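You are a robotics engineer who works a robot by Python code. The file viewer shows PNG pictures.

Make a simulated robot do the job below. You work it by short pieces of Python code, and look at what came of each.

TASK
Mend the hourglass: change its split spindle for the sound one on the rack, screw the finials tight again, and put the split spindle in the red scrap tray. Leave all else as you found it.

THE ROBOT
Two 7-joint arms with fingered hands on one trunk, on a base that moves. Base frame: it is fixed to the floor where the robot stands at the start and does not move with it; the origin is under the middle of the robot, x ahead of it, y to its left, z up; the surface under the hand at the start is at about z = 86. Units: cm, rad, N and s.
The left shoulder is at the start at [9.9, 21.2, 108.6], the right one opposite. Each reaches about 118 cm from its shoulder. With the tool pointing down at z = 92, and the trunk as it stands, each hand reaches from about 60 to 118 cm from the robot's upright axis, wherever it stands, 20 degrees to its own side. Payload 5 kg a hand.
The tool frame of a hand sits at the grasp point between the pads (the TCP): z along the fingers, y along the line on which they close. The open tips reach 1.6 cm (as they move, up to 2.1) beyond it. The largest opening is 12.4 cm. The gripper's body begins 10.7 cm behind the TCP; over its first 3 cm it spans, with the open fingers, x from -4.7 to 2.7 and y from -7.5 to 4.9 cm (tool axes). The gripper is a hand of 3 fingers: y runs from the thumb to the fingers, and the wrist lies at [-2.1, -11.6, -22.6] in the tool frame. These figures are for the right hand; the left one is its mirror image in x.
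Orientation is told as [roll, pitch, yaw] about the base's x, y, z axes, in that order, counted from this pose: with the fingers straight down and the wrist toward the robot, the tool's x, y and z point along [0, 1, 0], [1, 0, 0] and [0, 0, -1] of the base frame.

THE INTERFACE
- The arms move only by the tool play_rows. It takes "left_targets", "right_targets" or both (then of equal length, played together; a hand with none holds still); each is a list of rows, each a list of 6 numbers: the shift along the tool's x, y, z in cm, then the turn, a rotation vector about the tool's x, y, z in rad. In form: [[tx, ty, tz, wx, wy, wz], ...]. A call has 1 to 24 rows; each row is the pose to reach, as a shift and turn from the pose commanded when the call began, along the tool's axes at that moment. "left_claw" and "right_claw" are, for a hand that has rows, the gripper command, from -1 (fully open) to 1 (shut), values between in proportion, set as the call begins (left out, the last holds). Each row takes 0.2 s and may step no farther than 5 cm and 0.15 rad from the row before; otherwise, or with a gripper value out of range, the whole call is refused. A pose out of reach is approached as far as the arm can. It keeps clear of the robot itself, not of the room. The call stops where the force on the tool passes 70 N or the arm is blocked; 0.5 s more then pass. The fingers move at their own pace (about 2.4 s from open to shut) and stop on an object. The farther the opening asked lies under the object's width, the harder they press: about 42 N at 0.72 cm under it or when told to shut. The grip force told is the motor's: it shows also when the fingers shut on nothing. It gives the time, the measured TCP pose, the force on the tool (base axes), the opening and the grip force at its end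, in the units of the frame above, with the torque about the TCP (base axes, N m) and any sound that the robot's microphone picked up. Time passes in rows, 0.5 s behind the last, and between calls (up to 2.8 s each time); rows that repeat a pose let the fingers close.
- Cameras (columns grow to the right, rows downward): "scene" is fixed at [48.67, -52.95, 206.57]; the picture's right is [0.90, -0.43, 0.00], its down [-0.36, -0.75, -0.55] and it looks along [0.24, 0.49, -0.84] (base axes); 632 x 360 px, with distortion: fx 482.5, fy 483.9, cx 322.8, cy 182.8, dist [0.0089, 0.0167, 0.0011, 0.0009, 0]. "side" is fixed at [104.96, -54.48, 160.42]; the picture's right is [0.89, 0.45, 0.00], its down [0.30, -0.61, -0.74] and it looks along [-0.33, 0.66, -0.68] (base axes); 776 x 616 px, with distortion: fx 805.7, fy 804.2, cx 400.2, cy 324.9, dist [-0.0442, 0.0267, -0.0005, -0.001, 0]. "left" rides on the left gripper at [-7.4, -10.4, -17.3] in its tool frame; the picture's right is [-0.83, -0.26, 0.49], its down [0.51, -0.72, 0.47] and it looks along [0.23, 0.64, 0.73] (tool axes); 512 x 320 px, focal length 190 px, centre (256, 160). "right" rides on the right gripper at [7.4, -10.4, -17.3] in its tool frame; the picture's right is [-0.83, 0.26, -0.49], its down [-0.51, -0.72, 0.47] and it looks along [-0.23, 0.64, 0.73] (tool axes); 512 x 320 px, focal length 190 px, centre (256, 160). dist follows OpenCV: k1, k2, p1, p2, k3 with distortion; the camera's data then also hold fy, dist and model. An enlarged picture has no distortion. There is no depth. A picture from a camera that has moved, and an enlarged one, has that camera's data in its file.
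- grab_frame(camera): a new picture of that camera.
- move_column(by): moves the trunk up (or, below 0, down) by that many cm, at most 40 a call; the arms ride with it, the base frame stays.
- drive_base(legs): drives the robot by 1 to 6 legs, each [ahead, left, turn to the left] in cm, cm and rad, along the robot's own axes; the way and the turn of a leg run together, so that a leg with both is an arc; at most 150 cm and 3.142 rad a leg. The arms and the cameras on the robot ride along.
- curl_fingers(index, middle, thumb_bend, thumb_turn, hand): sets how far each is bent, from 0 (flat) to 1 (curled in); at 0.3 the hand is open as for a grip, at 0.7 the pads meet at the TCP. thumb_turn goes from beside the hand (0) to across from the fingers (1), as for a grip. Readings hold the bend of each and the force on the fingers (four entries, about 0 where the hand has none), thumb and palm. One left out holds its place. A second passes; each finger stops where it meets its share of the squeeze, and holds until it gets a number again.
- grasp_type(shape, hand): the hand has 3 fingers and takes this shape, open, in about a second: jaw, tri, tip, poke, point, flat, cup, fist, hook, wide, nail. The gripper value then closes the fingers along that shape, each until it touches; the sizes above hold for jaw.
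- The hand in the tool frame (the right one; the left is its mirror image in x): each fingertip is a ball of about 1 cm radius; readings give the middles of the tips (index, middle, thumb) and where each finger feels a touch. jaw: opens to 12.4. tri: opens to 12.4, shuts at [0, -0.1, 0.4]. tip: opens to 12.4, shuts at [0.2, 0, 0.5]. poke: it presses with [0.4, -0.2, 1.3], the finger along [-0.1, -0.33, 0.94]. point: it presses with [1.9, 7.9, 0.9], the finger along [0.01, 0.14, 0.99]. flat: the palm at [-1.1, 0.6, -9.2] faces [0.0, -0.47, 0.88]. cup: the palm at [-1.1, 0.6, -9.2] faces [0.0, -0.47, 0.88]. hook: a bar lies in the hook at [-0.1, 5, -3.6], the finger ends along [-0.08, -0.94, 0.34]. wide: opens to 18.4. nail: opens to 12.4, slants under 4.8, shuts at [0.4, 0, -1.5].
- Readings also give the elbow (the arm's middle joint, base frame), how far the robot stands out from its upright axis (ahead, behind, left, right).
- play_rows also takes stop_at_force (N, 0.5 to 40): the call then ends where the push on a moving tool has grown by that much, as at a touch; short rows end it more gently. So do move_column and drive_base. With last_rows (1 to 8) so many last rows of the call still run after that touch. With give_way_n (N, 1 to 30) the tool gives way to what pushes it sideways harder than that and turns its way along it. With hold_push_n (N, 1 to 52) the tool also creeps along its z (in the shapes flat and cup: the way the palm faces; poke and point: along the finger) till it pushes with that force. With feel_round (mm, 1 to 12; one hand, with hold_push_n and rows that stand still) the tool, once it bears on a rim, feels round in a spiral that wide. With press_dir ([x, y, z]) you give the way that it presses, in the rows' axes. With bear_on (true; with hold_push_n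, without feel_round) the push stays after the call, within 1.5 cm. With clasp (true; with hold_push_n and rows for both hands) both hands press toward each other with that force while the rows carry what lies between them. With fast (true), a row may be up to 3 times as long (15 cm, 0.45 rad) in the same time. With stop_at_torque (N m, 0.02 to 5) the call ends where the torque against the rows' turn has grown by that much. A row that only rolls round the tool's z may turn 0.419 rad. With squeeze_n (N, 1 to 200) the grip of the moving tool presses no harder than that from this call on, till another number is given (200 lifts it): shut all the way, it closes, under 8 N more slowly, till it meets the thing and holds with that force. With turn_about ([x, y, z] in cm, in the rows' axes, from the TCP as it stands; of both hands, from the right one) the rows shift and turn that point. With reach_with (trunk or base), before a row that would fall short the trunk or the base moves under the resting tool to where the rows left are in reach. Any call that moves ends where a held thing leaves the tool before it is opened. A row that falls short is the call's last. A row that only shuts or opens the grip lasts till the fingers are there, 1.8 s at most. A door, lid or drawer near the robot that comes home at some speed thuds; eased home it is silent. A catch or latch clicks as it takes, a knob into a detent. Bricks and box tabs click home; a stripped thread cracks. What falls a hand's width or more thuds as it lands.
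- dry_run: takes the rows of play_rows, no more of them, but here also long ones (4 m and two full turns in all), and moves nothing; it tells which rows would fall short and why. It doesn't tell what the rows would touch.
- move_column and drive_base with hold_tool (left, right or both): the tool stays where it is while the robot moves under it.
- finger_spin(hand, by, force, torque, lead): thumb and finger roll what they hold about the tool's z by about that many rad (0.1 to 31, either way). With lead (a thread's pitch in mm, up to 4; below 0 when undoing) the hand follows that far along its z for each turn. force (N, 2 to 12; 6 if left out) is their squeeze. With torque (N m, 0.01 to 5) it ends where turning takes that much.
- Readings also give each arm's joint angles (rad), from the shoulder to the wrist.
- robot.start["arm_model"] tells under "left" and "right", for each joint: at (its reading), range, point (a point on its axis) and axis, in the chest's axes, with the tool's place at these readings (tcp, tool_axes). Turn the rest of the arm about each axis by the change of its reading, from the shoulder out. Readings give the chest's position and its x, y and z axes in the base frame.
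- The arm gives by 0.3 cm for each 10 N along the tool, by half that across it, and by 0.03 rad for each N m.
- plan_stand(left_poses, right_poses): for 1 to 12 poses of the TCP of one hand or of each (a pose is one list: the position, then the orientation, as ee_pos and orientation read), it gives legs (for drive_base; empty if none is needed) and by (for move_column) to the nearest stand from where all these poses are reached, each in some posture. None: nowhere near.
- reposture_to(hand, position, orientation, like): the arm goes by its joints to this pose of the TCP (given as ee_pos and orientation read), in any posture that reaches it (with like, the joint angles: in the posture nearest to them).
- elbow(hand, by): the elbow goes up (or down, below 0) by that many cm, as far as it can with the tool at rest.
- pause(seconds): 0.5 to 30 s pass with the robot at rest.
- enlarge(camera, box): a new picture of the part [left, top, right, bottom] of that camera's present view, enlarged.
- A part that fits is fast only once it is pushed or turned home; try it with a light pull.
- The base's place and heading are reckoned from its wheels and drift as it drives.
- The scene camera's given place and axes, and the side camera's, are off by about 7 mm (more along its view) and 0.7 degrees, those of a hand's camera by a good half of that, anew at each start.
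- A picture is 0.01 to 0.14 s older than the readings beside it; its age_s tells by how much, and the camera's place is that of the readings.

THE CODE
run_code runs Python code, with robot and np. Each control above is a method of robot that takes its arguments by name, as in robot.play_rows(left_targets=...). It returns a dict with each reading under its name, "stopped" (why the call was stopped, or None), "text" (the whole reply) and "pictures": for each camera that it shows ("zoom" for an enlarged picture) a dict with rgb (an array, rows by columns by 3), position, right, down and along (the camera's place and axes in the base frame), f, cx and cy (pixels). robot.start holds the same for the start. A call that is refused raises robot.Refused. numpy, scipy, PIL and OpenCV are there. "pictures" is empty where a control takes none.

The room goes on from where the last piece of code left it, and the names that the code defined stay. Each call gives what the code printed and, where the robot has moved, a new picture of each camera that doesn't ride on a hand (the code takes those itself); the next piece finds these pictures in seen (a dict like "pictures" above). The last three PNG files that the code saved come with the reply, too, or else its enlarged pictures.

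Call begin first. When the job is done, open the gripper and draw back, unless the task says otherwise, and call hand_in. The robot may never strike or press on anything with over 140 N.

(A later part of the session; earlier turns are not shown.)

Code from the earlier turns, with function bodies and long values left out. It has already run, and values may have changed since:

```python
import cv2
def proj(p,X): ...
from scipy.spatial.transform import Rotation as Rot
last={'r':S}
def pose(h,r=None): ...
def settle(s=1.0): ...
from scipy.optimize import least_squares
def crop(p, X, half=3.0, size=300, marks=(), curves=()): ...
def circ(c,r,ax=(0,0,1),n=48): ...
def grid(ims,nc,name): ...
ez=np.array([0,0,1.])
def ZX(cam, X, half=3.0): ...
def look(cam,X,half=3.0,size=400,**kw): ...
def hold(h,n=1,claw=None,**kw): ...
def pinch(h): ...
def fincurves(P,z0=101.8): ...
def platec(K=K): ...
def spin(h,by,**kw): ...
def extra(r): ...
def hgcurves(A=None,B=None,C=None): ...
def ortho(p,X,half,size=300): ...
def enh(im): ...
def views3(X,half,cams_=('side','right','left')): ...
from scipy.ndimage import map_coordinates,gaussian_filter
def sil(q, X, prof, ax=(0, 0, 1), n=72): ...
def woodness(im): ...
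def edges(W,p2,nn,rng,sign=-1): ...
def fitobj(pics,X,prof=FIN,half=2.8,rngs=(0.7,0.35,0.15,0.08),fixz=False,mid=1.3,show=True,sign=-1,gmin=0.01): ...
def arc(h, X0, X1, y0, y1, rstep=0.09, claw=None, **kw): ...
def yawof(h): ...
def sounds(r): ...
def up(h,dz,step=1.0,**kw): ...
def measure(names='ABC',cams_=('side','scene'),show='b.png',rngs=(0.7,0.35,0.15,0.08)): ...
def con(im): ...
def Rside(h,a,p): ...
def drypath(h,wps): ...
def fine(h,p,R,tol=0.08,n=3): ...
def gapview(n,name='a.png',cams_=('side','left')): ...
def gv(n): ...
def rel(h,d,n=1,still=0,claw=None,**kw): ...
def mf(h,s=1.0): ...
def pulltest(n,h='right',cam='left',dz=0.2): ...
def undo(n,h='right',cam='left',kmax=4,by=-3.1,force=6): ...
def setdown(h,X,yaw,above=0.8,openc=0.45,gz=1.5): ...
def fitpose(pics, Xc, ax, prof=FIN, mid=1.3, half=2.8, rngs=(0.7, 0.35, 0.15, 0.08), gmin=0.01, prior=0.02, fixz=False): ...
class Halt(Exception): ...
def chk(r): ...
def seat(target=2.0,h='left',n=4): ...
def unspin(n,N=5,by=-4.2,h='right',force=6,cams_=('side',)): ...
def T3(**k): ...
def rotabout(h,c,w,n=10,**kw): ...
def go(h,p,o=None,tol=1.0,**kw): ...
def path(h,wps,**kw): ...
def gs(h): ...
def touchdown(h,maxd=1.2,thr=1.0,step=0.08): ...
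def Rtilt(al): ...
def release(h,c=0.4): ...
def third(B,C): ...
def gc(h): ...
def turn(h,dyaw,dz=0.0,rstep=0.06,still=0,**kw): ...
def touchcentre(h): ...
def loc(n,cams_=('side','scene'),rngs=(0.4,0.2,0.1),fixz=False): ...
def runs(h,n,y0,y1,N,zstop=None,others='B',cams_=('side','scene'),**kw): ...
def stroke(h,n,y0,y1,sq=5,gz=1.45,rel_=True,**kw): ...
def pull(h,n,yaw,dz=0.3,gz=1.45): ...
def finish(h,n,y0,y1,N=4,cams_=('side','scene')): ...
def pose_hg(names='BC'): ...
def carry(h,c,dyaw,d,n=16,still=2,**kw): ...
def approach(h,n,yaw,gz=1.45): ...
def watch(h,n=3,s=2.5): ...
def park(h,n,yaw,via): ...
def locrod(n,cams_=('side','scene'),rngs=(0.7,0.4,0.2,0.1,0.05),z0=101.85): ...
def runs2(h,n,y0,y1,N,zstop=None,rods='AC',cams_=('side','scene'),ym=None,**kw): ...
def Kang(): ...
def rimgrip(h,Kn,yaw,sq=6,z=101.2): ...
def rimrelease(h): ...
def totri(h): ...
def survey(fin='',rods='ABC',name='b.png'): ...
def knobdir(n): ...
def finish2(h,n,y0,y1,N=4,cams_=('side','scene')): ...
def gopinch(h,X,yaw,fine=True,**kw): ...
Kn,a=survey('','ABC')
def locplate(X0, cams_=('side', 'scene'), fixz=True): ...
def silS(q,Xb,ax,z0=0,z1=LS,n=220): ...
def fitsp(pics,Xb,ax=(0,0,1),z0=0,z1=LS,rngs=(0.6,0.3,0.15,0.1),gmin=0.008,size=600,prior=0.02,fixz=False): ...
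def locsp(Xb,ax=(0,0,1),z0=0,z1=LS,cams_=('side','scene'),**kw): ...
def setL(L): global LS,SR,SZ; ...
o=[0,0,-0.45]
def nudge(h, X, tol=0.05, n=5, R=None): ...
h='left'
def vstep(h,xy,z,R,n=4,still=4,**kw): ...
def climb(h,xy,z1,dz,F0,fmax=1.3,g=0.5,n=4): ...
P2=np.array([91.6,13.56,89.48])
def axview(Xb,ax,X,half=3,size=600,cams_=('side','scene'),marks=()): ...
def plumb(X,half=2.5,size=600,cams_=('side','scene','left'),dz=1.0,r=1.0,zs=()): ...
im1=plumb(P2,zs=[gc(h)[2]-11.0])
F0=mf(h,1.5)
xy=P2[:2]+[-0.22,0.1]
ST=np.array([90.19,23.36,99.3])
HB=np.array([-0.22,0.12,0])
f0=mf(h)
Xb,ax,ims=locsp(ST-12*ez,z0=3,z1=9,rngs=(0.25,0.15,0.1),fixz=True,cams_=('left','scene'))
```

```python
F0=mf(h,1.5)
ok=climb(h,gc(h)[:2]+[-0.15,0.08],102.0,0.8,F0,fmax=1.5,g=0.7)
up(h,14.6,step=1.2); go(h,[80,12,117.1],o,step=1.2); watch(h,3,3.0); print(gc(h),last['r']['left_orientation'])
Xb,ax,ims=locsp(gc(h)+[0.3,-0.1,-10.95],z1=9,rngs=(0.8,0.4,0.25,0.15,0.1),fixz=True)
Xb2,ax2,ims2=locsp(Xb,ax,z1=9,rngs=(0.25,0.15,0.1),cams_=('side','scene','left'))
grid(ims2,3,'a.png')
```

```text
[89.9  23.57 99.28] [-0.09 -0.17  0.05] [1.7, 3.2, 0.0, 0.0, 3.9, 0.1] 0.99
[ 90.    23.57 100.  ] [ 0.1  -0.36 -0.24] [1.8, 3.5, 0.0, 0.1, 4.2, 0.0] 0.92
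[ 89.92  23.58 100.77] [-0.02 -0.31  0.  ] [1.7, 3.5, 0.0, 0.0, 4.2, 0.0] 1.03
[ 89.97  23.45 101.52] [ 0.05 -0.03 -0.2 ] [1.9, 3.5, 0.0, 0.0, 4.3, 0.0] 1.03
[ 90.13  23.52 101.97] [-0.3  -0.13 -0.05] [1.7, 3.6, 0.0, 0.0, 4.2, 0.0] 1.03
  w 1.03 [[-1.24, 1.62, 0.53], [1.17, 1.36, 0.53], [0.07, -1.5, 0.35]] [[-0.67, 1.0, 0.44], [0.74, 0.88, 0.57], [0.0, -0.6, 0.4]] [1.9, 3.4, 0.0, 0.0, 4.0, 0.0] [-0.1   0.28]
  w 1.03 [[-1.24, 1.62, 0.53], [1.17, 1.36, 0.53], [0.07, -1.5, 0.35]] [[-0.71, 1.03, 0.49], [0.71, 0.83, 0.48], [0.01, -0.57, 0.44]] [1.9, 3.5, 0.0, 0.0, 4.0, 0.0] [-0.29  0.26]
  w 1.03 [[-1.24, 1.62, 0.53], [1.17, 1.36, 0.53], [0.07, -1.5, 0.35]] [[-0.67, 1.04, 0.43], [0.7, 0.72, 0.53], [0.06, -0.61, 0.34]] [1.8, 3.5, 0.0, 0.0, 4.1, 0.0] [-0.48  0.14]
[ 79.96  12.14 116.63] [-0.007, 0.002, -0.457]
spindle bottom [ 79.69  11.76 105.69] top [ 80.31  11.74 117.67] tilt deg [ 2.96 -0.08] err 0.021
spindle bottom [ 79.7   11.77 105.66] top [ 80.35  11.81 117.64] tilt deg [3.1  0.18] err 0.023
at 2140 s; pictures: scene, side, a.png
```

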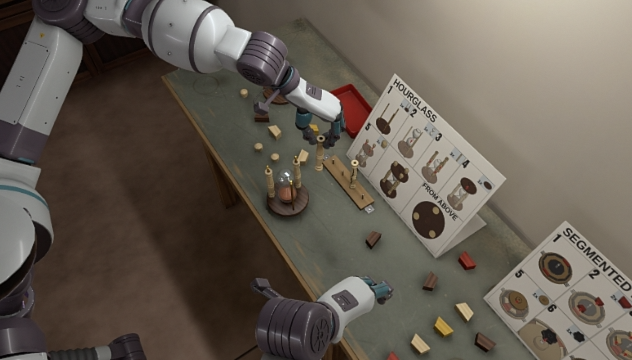

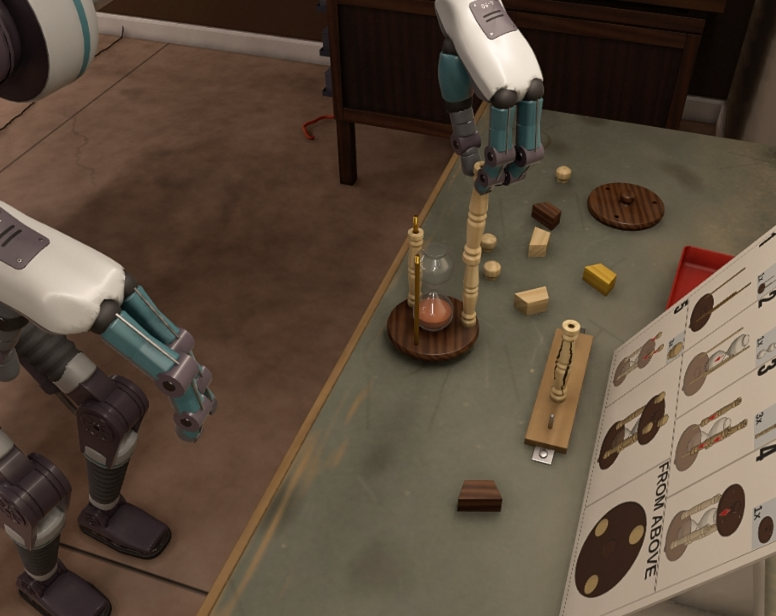

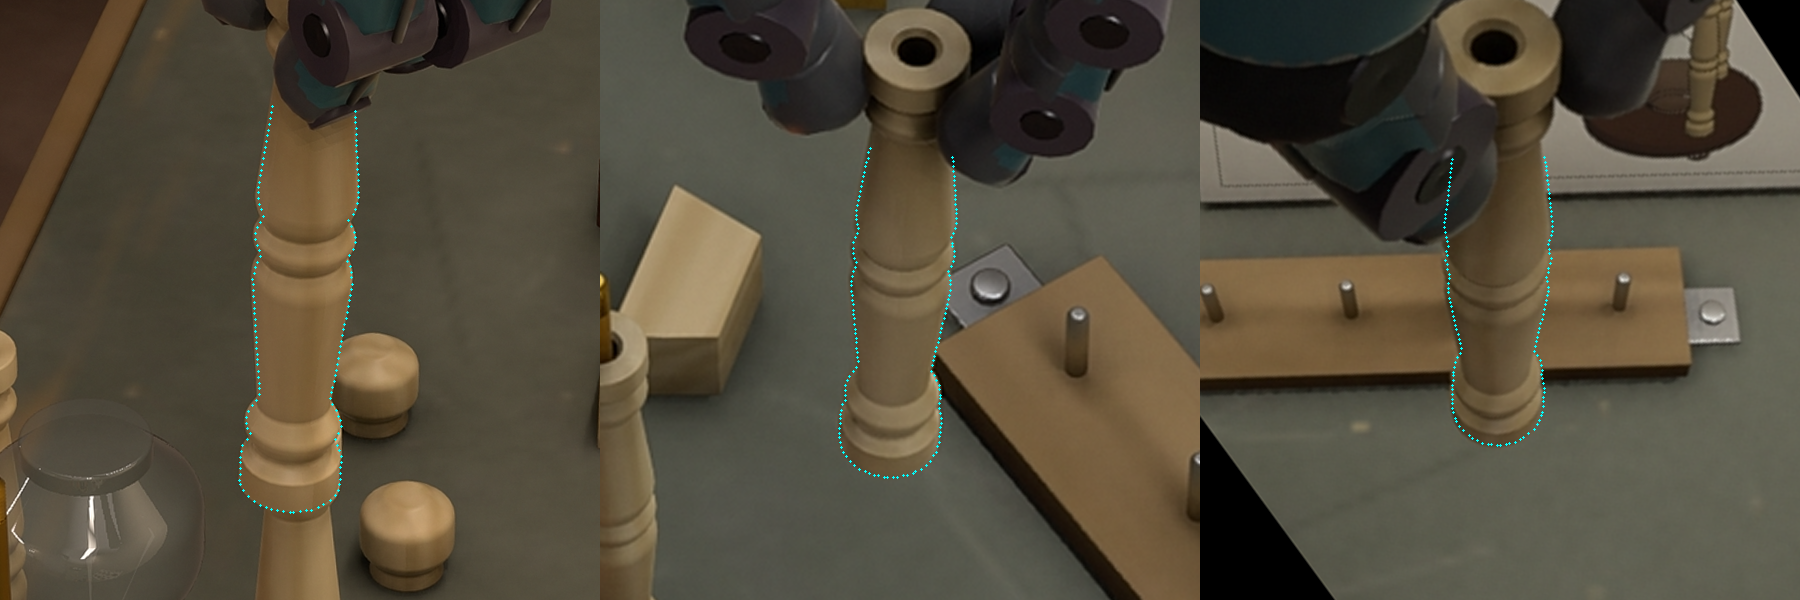

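```python
def plumbR(h,ax):
    w=np.cross(ax,ez); return Rot.from_rotvec(w).as_matrix()@pose(h)[1]
Rp=plumbR(h,(ax+ax2)/2); c=gc(h)
chk(gopinch(h,c,Rp,step=1.0)); settle(2)
Xb,ax,ims=locsp(gc(h)+[0.3,-0.35,-10.97],z1=9,rngs=(0.5,0.25,0.15,0.1),cams_=('side','scene','left'))
D=Xb-gc(h); print(D)
X,e,imr=locrod('A',z0=101.75); print(X,e); RA=X+1.04*ez
chk(gopinch(h,RA+2.5*ez-D,Rp,step=1.0)); settle(1.5)
Xb,ax,ims=locsp(gc(h)+D,ax,z1=9,rngs=(0.25,0.15,0.1),cams_=('side','scene','left')); print(Xb-RA,gc(h))
grid(ims+plumb(RA,zs=[Xb[2]]),3,'a.png')
```

```text
spindle bottom [ 80.2   11.71 105.68] top [ 80.18  11.84 117.68] tilt deg [-0.07  0.65] err 0.029
[  0.22  -0.46 -10.81]
[ 72.65  12.78 101.75] 0.014784282590639105
spindle bottom [ 72.65  12.88 105.15] top [ 72.73  12.96 117.15] tilt deg [0.39 0.36] err 0.031
[-0.    0.1   2.36] [ 72.4   13.2  116.15]
at 2154 s; pictures: scene, side, a.png
```

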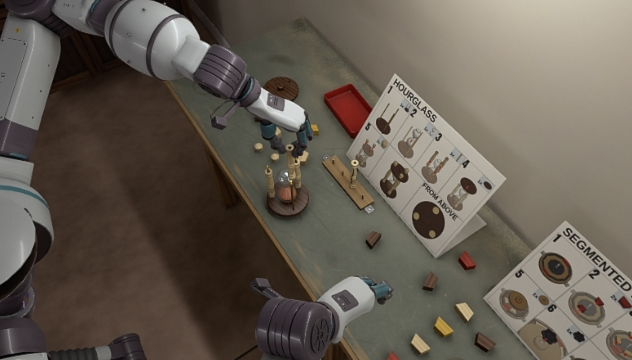

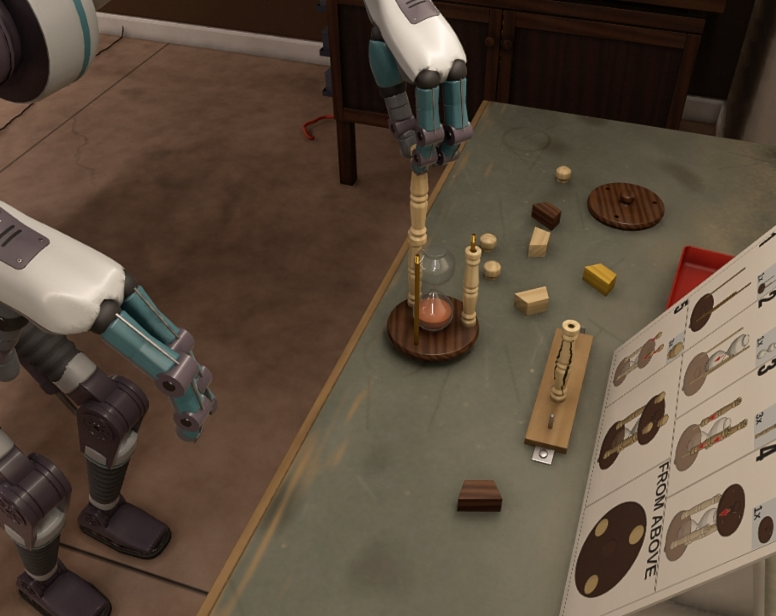

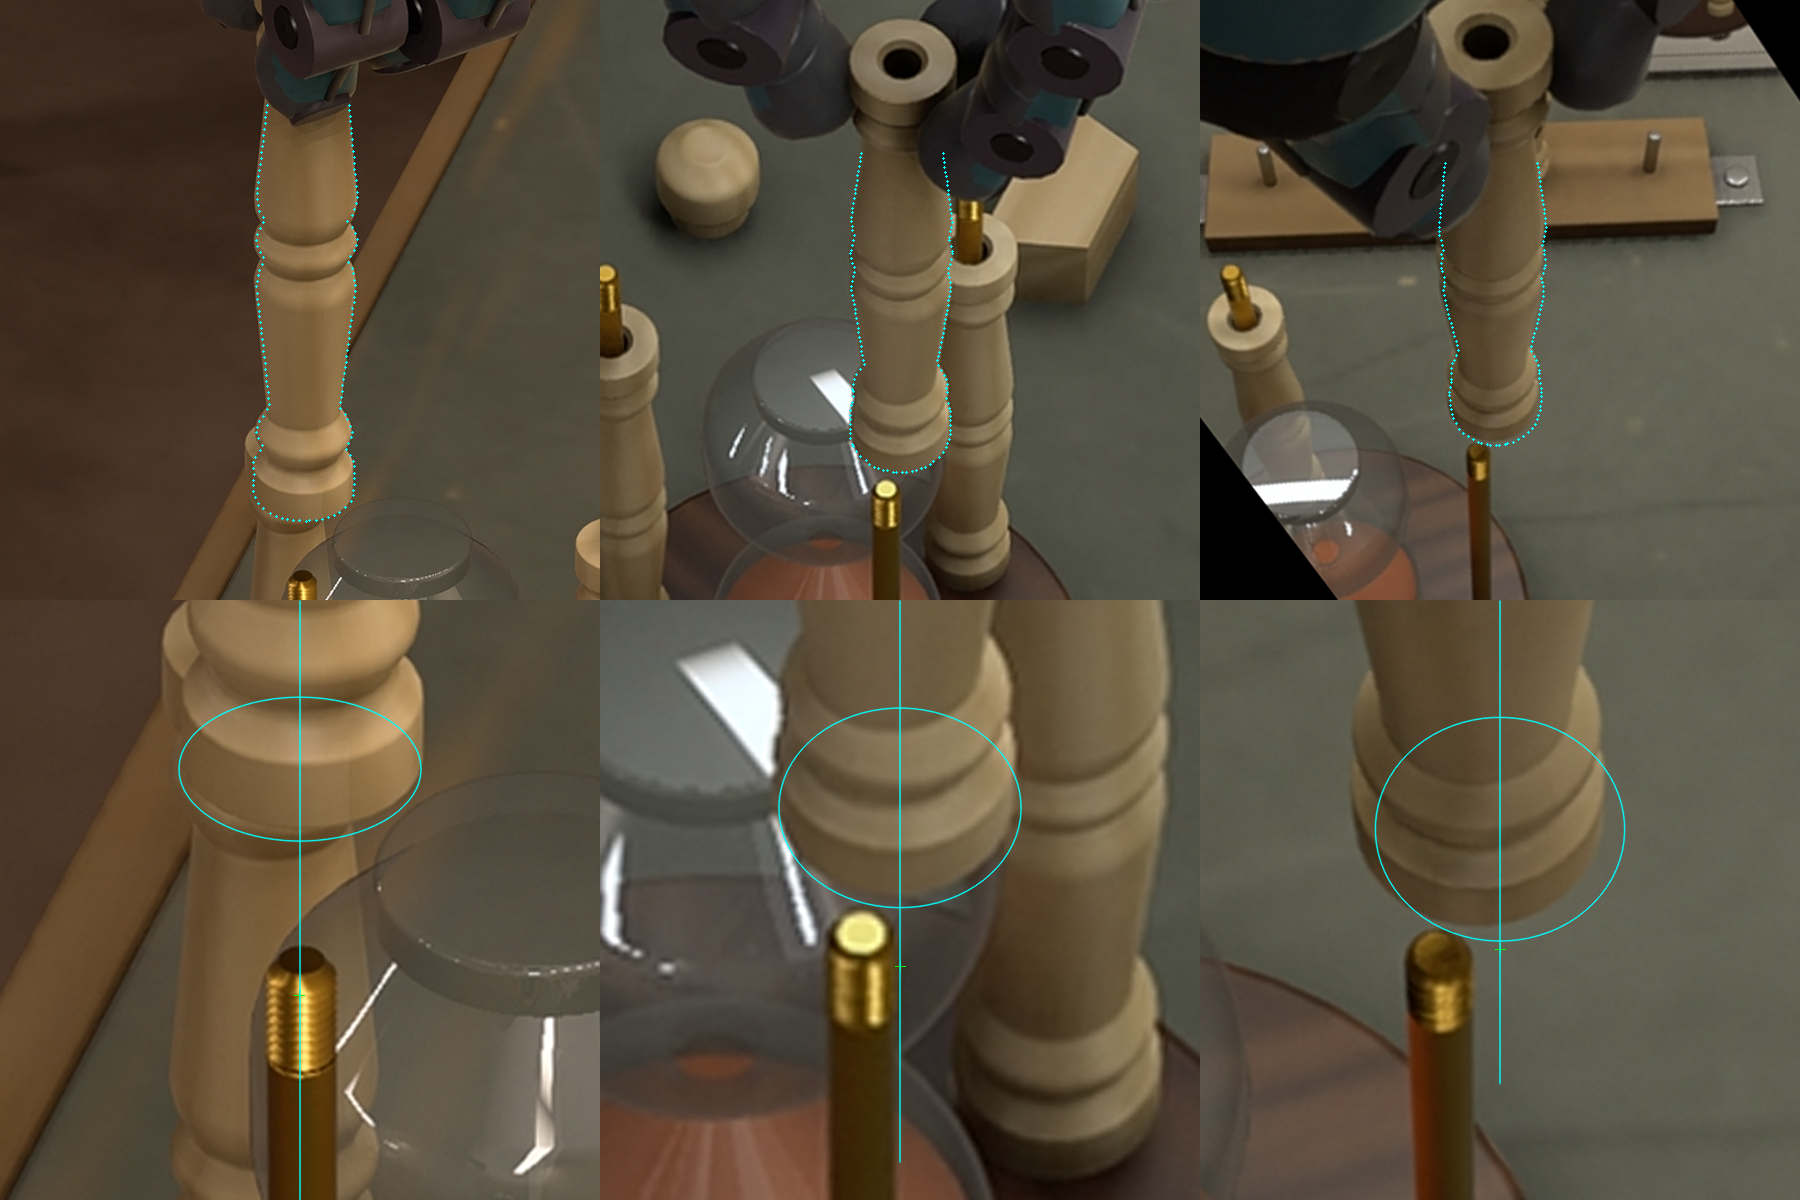

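```python
RA=np.array([72.46,13.20,102.8])
print(nudge(h,gc(h)+[-0.19,0.37,-0.6],n=6)); settle(1); print(gc(h),last['r']['left_orientation'])
grid(plumb(RA,zs=[gc(h)[2]-10.95]),3,'a.png')
```

```text
[-0.02  0.07 -0.03]
[ 72.23  13.5  115.57] [0.015, -0.04, -0.456]
at 2161 s; pictures: scene, side, a.png
```

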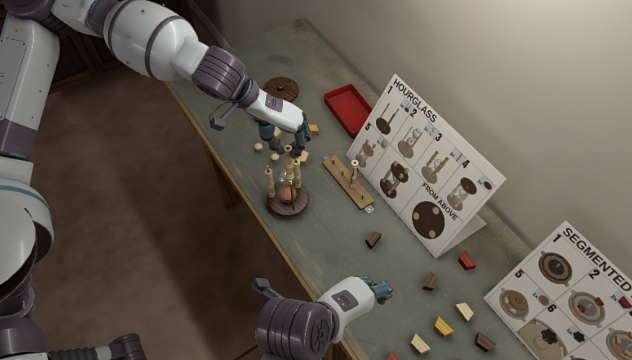

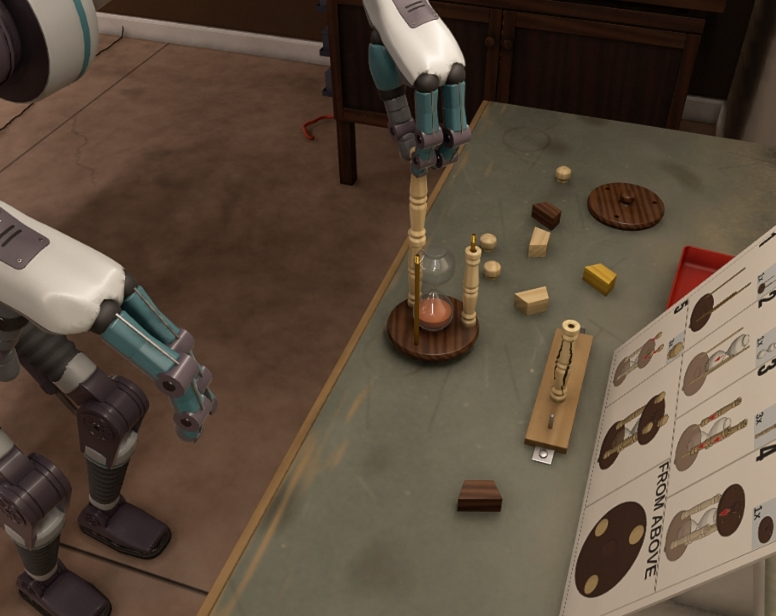

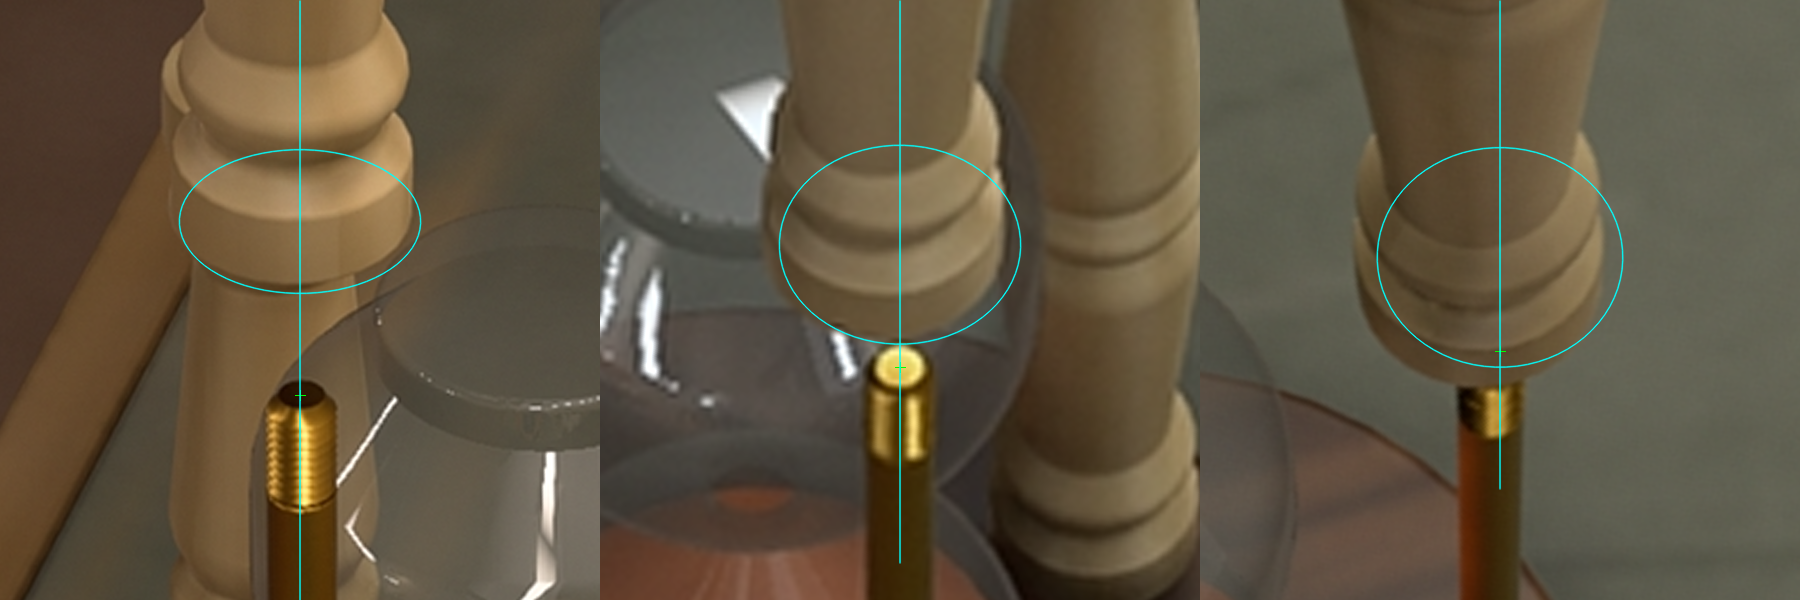

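```python
xy=gc(h)[:2]+[0.12,-0.08]
F0=mf(h,2)
ok=climb(h,xy,114.15,0.5,F0,fmax=1.0,g=0.7,n=3); im1=plumb(RA,zs=[gc(h)[2]-10.95])
grid(im1,3,'a.png'); print(last['r']['left_orientation'])
```

```text
[ 72.18  13.72 115.07] [-0.23 -0.08  0.15] [1.8, 3.6, 0.1, 0.0, 4.2, 0.0] 1.04
[ 72.29  13.44 114.58] [-0.14 -0.27  0.01] [1.9, 3.5, 0.0, 0.0, 4.2, 0.0] 1.04
[ 72.38  13.31 114.12] [ 0.12  0.17 -0.07] [1.8, 3.6, 0.0, 0.0, 4.2, 0.0] 1.04
[0.015, -0.04, -0.456]
at 2167 s; pictures: scene, side, a.png
```

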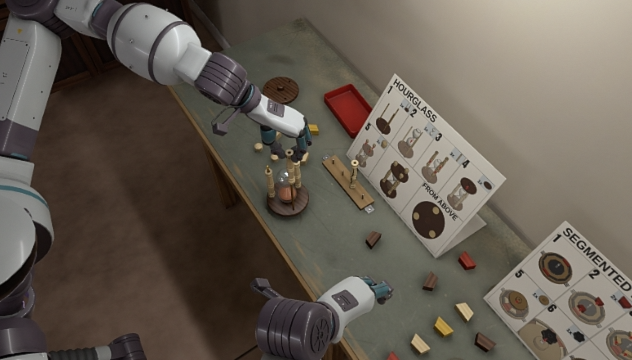

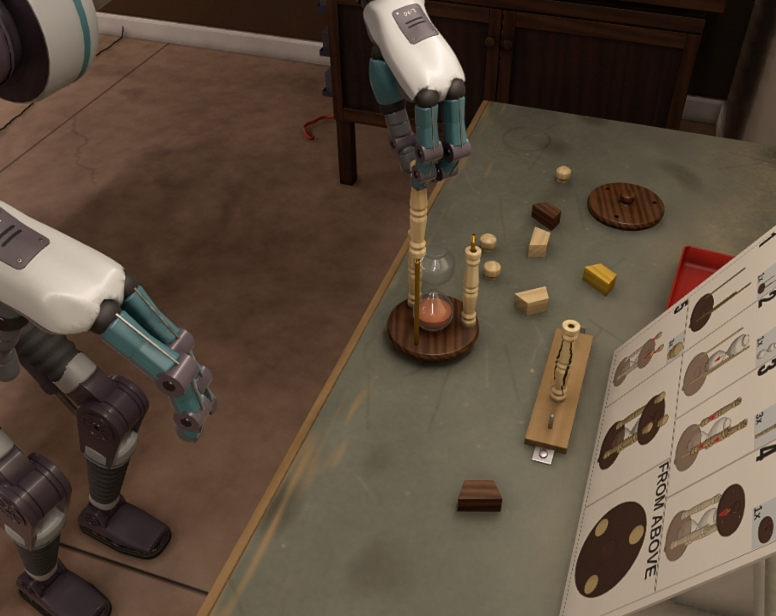

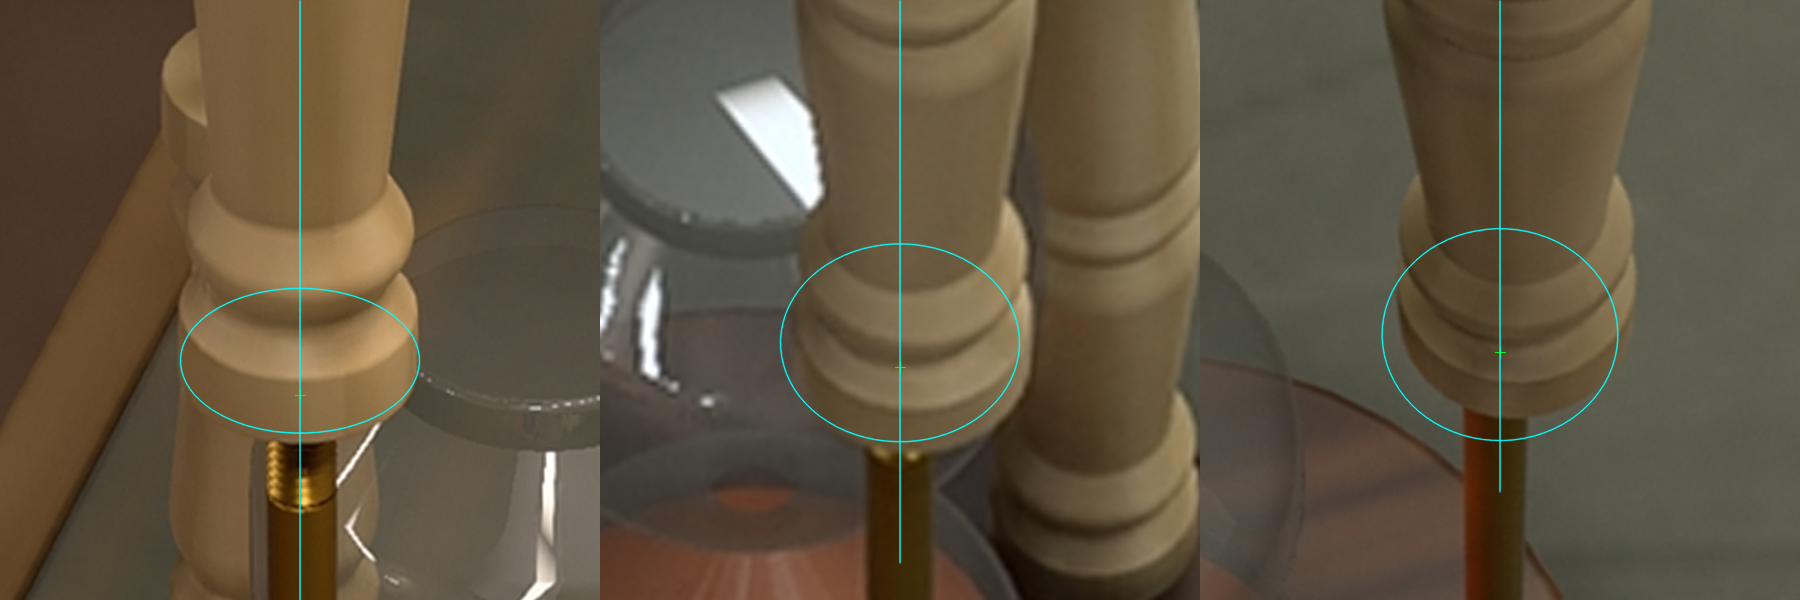

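```python
xy=np.array([72.32,13.45])
ok=climb(h,xy,112.6,0.25,F0,fmax=0.9,g=0.7,n=2)
grid(plumb(RA,zs=[gc(h)[2]-10.95]),3,'a.png'); print(last['r']['left_orientation'])
```

```text
[ 72.42  13.44 113.7 ] [-0.29 -0.11  0.35] [1.8, 3.5, 0.0, 0.0, 4.2, 0.0] 1.04
[ 72.31  13.36 113.7 ] [-0.34 -0.06  0.12] [1.9, 3.5, 0.0, 0.0, 4.2, 0.0] 1.04
[ 72.36  13.54 113.34] [-0.43  0.2   0.24] [1.9, 3.4, 0.0, 0.1, 4.2, 0.0] 1.04
[ 72.28  13.57 113.18] [-0.1  -0.27 -0.08] [1.9, 3.5, 0.0, 0.1, 4.3, 0.0] 1.04
[ 72.37  13.54 112.75] [ 0.14 -0.01  0.17] [1.9, 3.5, 0.1, 0.0, 4.3, 0.0] 1.04
[ 72.16  13.4  112.72] [-0.13  0.08  0.07] [1.9, 3.4, 0.0, 0.1, 4.0, 0.0] 1.04
[ 72.21  13.52 112.6 ] [-0.37 -0.01 -0.25] [1.9, 3.5, 0.0, 0.0, 4.1, 0.1] 1.04
[0.015, -0.04, -0.456]
at 2176 s; pictures: scene, side, a.png
```

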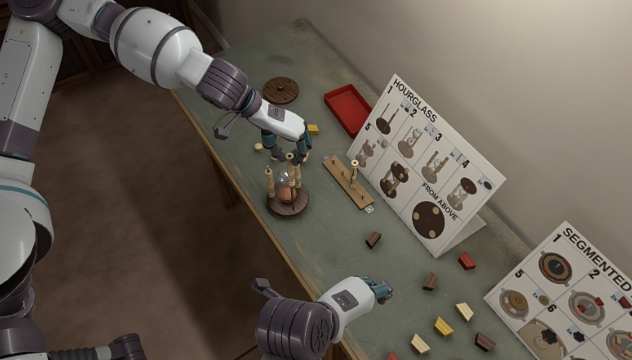

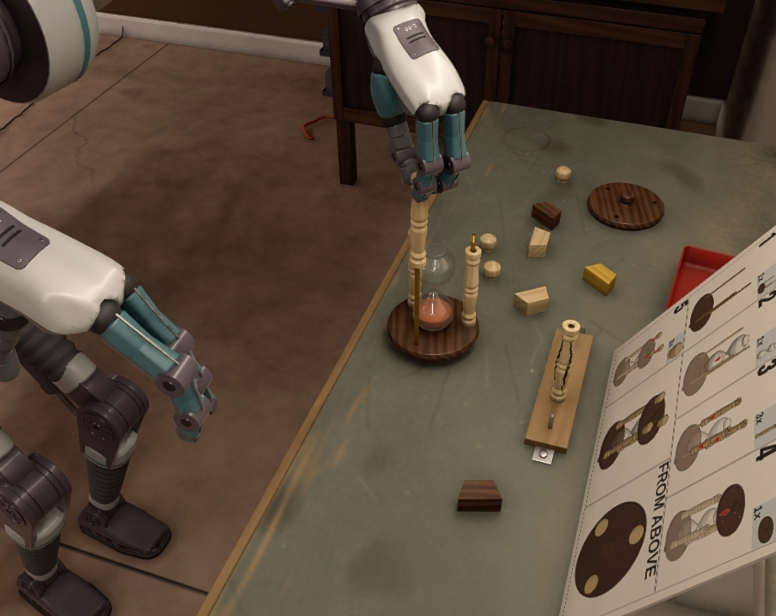

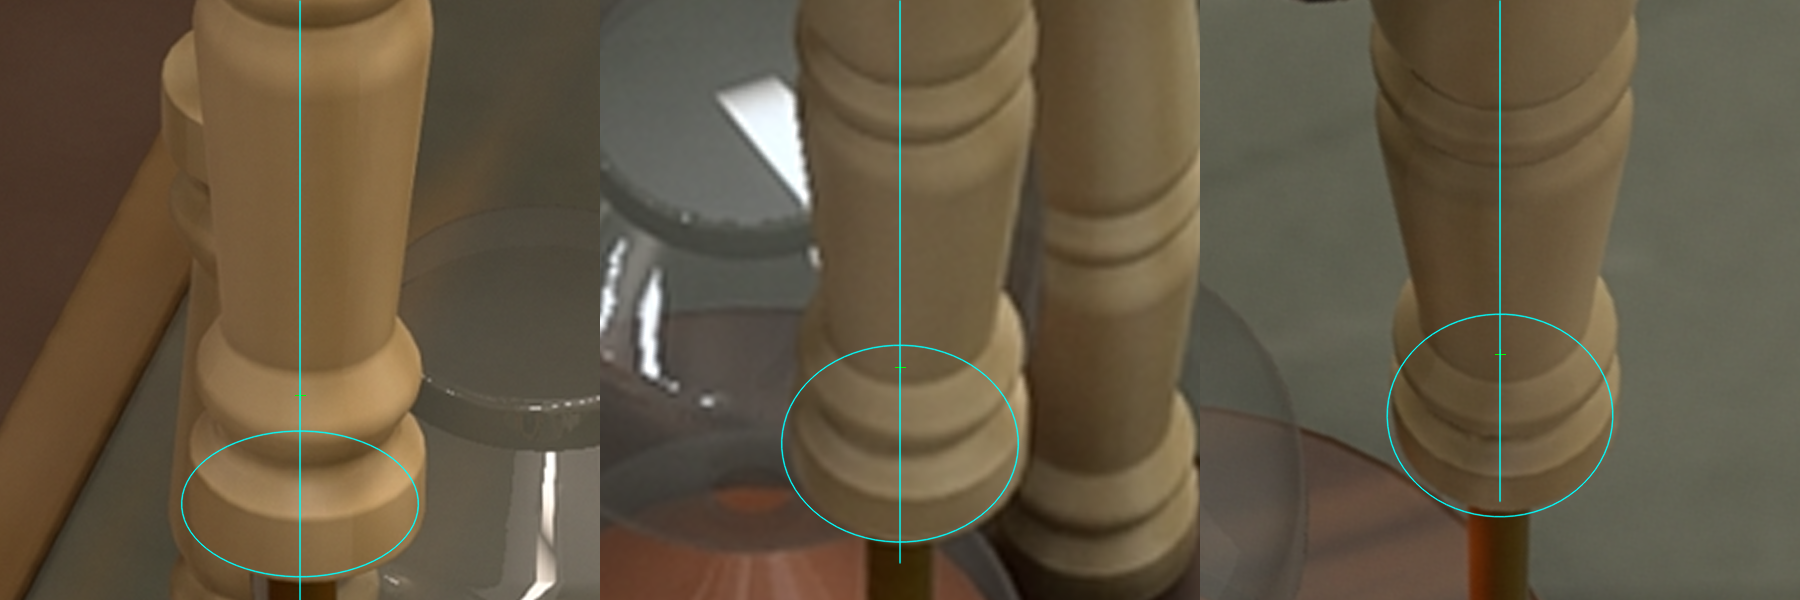

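```python
xy=np.array([72.15,13.5])
ok=climb(h,xy,105,0.9,F0,fmax=1.1,g=0.6,n=4)
Xb,ax,ims=locsp(np.r_[RA[:2],gc(h)[2]-10.97],z1=9,rngs=(0.25,0.15,0.1),fixz=True)
grid(ims+[look('side',Kn+98*ez,12,600)],3,'a.png')
```

```text
[ 72.37  13.53 111.69] [-0.21  0.11 -0.31] [2.0, 3.6, 0.0, 0.0, 4.2, 0.1] 1.04
[ 72.2   13.43 110.69] [ 0.1   0.03 -0.17] [1.9, 3.5, 0.0, 0.0, 4.2, 0.0] 1.04
[ 72.2   13.46 109.93] [0.28 0.26 0.24] [2.0, 3.6, 0.0, 0.1, 4.1, 0.1] 1.04
[ 72.2   13.46 109.06] [ 0.05  0.23 -0.07] [2.1, 3.6, 0.0, 0.1, 4.2, 0.1] 1.04
[ 72.15  13.41 108.12] [ 0.06 -0.32  0.26] [2.0, 3.6, 0.0, 0.1, 4.2, 0.1] 1.04
[ 72.06  13.46 107.33] [-0.21  0.14  0.08] [2.0, 3.6, 0.0, 0.1, 4.1, 0.1] 1.04
[ 72.25  13.58 106.3 ] [ 0.62 -0.18  0.15] [2.1, 3.5, 0.0, 0.1, 4.0, 0.0] 1.04
[ 72.25  13.65 105.36] [-0.05 -0.71  0.77] [2.4, 3.4, 0.1, 0.0, 4.0, 0.0] 1.04
[ 72.13  13.35 105.03] [-0.01 -0.04  0.12] [2.1, 3.8, 0.0, 0.0, 4.3, 0.0] 1.04
spindle bottom [72.48 13.19 94.06] top [ 72.36  13.25 106.06] tilt deg [-0.56  0.32] err 0.025
at 2192 s; pictures: scene, side, a.png
```

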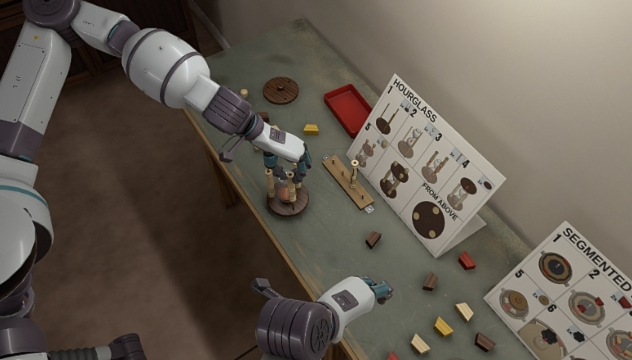

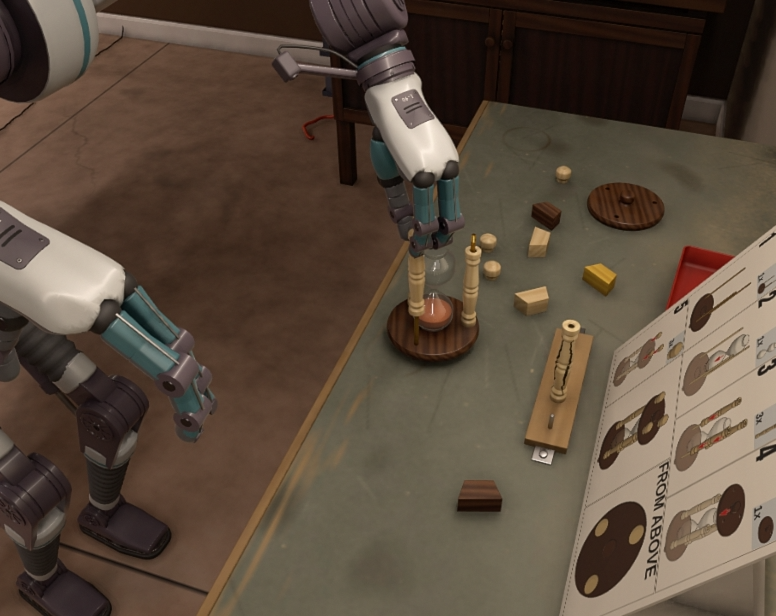

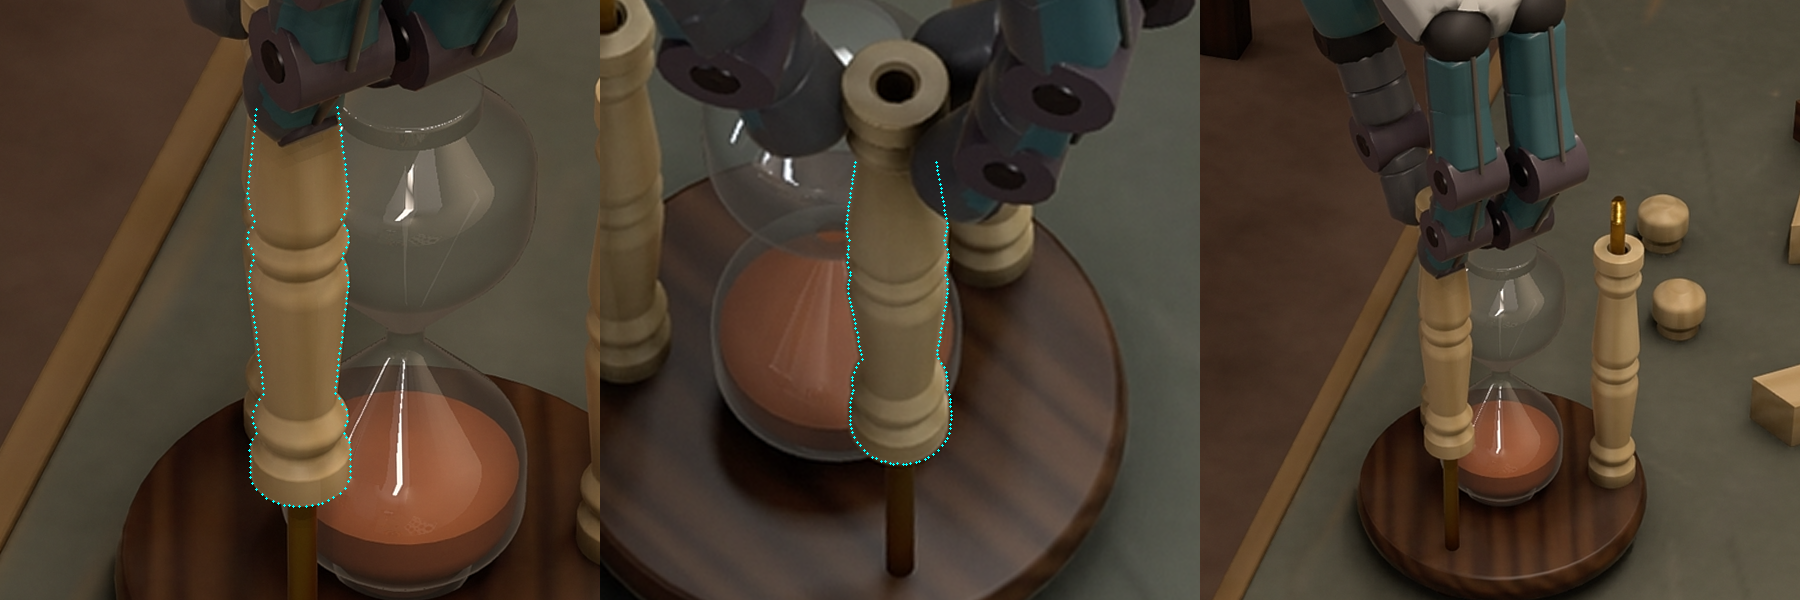

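```python
xy=np.array([72.2,13.38])
ok=climb(h,xy,99.6,0.8,F0,fmax=1.3,g=0.6,n=4)
if ok:
    release(h,0.45); gs(h); print(mf(h)-F0)
    up(h,4.5,step=0.6); up(h,7,step=2)
    go(h,[80,38,112],o,step=3)
    Xb,ax,ims=locsp(np.r_[RA[:2],88.45],rngs=(0.25,0.15,0.1))
    grid(ims+[look('side',Kn+95*ez,10,600)],3,'a.png')
```

```text
[ 72.13  13.6  104.23] [-0.04  0.02  0.01] [2.1, 3.5, 0.1, 0.1, 4.2, 0.1] 1.04
[ 72.18  13.39 103.39] [-0.13 -0.36 -0.09] [2.1, 3.5, 0.0, 0.1, 4.3, 0.0] 1.04
[ 72.05  13.4  102.61] [ 0.1  -0.23  0.33] [2.0, 3.7, 0.0, 0.0, 4.2, 0.0] 1.04
[ 72.2   13.5  101.72] [-0.6   0.5   0.16] [1.9, 3.5, 0.0, 0.0, 4.6, 0.0] 1.04
[ 72.11  13.41 101.08] [-0.33  0.49 -0.08] [2.0, 3.7, 0.0, 0.1, 4.3, 0.0] 1.04
[ 72.31  13.22 100.23] [-0.69  0.87  0.21] [1.8, 3.6, 0.1, 0.0, 4.6, 0.0] 1.04
[72.2  13.51 99.5 ] [ 0.18  0.17 -0.04] [2.0, 3.2, 0.0, 0.1, 4.0, 0.0] 0.97
  grip 3.17 [[-1.35, 2.56, 0.51], [1.17, 2.59, 0.55], [0.0, -2.85, 0.38]] [0.1, 0.0, 0.1, 0.0, 0.1, 0.0]
[0.21 0.05 0.26]
spindle bottom [72.59 13.24 88.44] top [ 72.58  13.21 100.44] tilt deg [-0.06 -0.17] err 0.022
at 2214 s; pictures: scene, side, a.png
```

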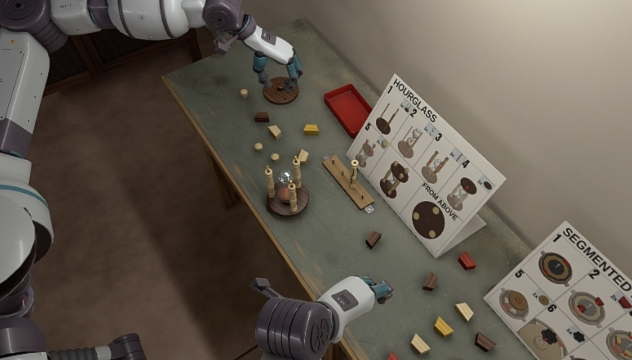

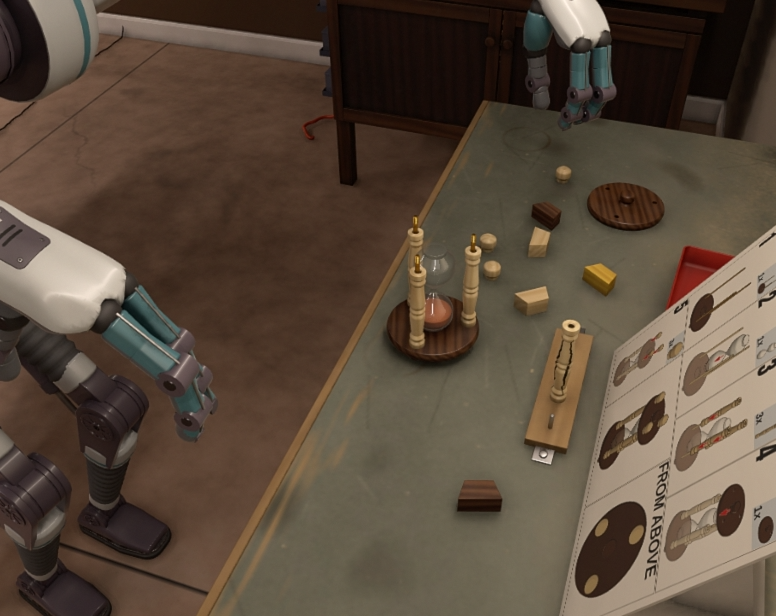

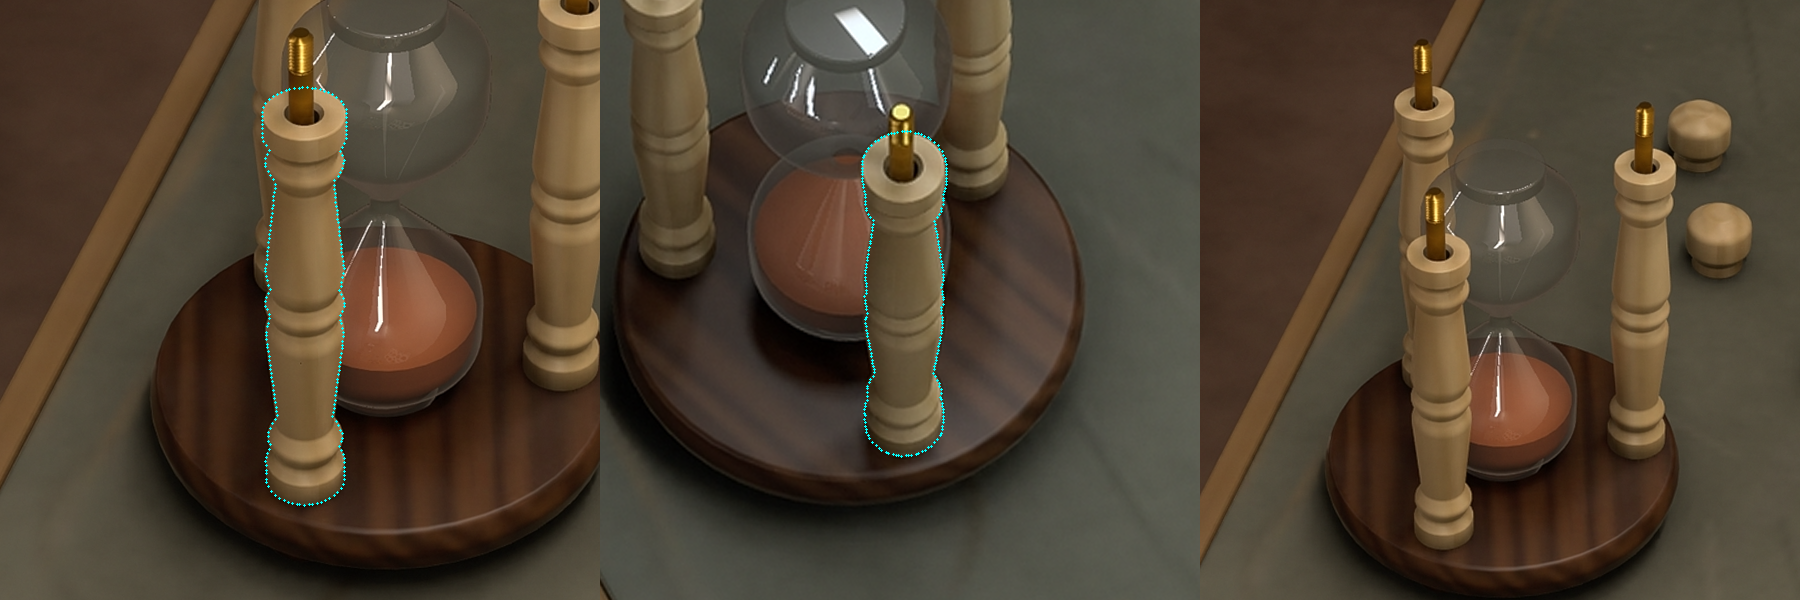

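```python
RODT=[(-0.85,0.28),(-0.16,0.28),(0.0,0.18)]
def fittip(X,cams_=('side','scene'),rngs=(0.3,0.15,0.08,0.05),fixz=False):
    X=np.array(X,float); half=1.2
    qs=[crop(ZX(c,X-0.4*ez,1.6),X-0.4*ez,half,300) for c in cams_]; k=150/half
    Ws=[gaussian_filter((lambda f:(f[...,0]+f[...,1]+10)/(f[...,2]*2+25)*40)(q['raw'].astype(np.float32)),1.5) for q in qs]
    for rg in rngs:
        obs=[]
        for q,W in zip(qs,Ws):
            P3,p2,nn=sil(q,X,RODT); d,g=edges(W,p2,nn,rg*k); ok=(g>0.004)&(nn[:,1]<0.3)
            obs.append((q,P3[ok],(p2+d[:,None]*nn)[ok],nn[ok]))
        def f(dx):
            D=dx*([1,1,0] if fixz else 1)
            return np.concatenate([((np.atleast_2d(proj(q,P3+D))-e)*nn).sum(1)/k for q,P3,e,nn in obs if len(P3)>1]+[dx*0.01])
        s=least_squares(f,np.zeros(3),loss='cauchy',f_scale=0.02); X=X+s.x*([1,1,0] if fixz else 1)
    ims=[]
    for q in qs:
        im=q['raw'].copy()
        for u,v in sil(q,X,RODT)[1]: cv2.circle(im,(int(u),int(v)),1,(0,255,255),-1)
        ims.append(im)
    return X,np.median(np.abs(s.fun)),ims
TIP={}; IM=[]
for n,X in dict(A=[72.52,13.22,102.8],B=[68.8,20.4,102.8],C=[76.72,19.95,102.8]).items():
    TIP[n],e,ims=fittip(X); print(n,TIP[n],round(e,3)); IM+=ims
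grid(IM,6,'a.png')
print([round(np.linalg.norm((TIP[a]-TIP[b])[:2]),2) for a,b in ('AB','BC','CA')]); Kc=np.mean(list(TIP.values()),0); print(Kc)
print([round(np.degrees(np.arctan2(*(TIP[n]-Kc)[1::-1])),1) for n in 'ABC'])
G=np.r_[Kc[:2],100.6]
grid([look(c,G,3,600,curves=[circ(G,1.5,ez,72)],marks=[G]) for c in ('side','scene')],2,'b.png')
```

```text
A [ 72.48  13.22 102.79] 0.01
B [ 68.8  20.3 102.8] 0.017
C [ 76.77  19.9  102.85] 0.014
[np.float64(7.98), np.float64(7.98), np.float64(7.94)]
[ 72.68  17.8  102.81]
[np.float64(-92.6), np.float64(147.3), np.float64(27.1)]
at 2214 s; pictures: a.png, b.png
```

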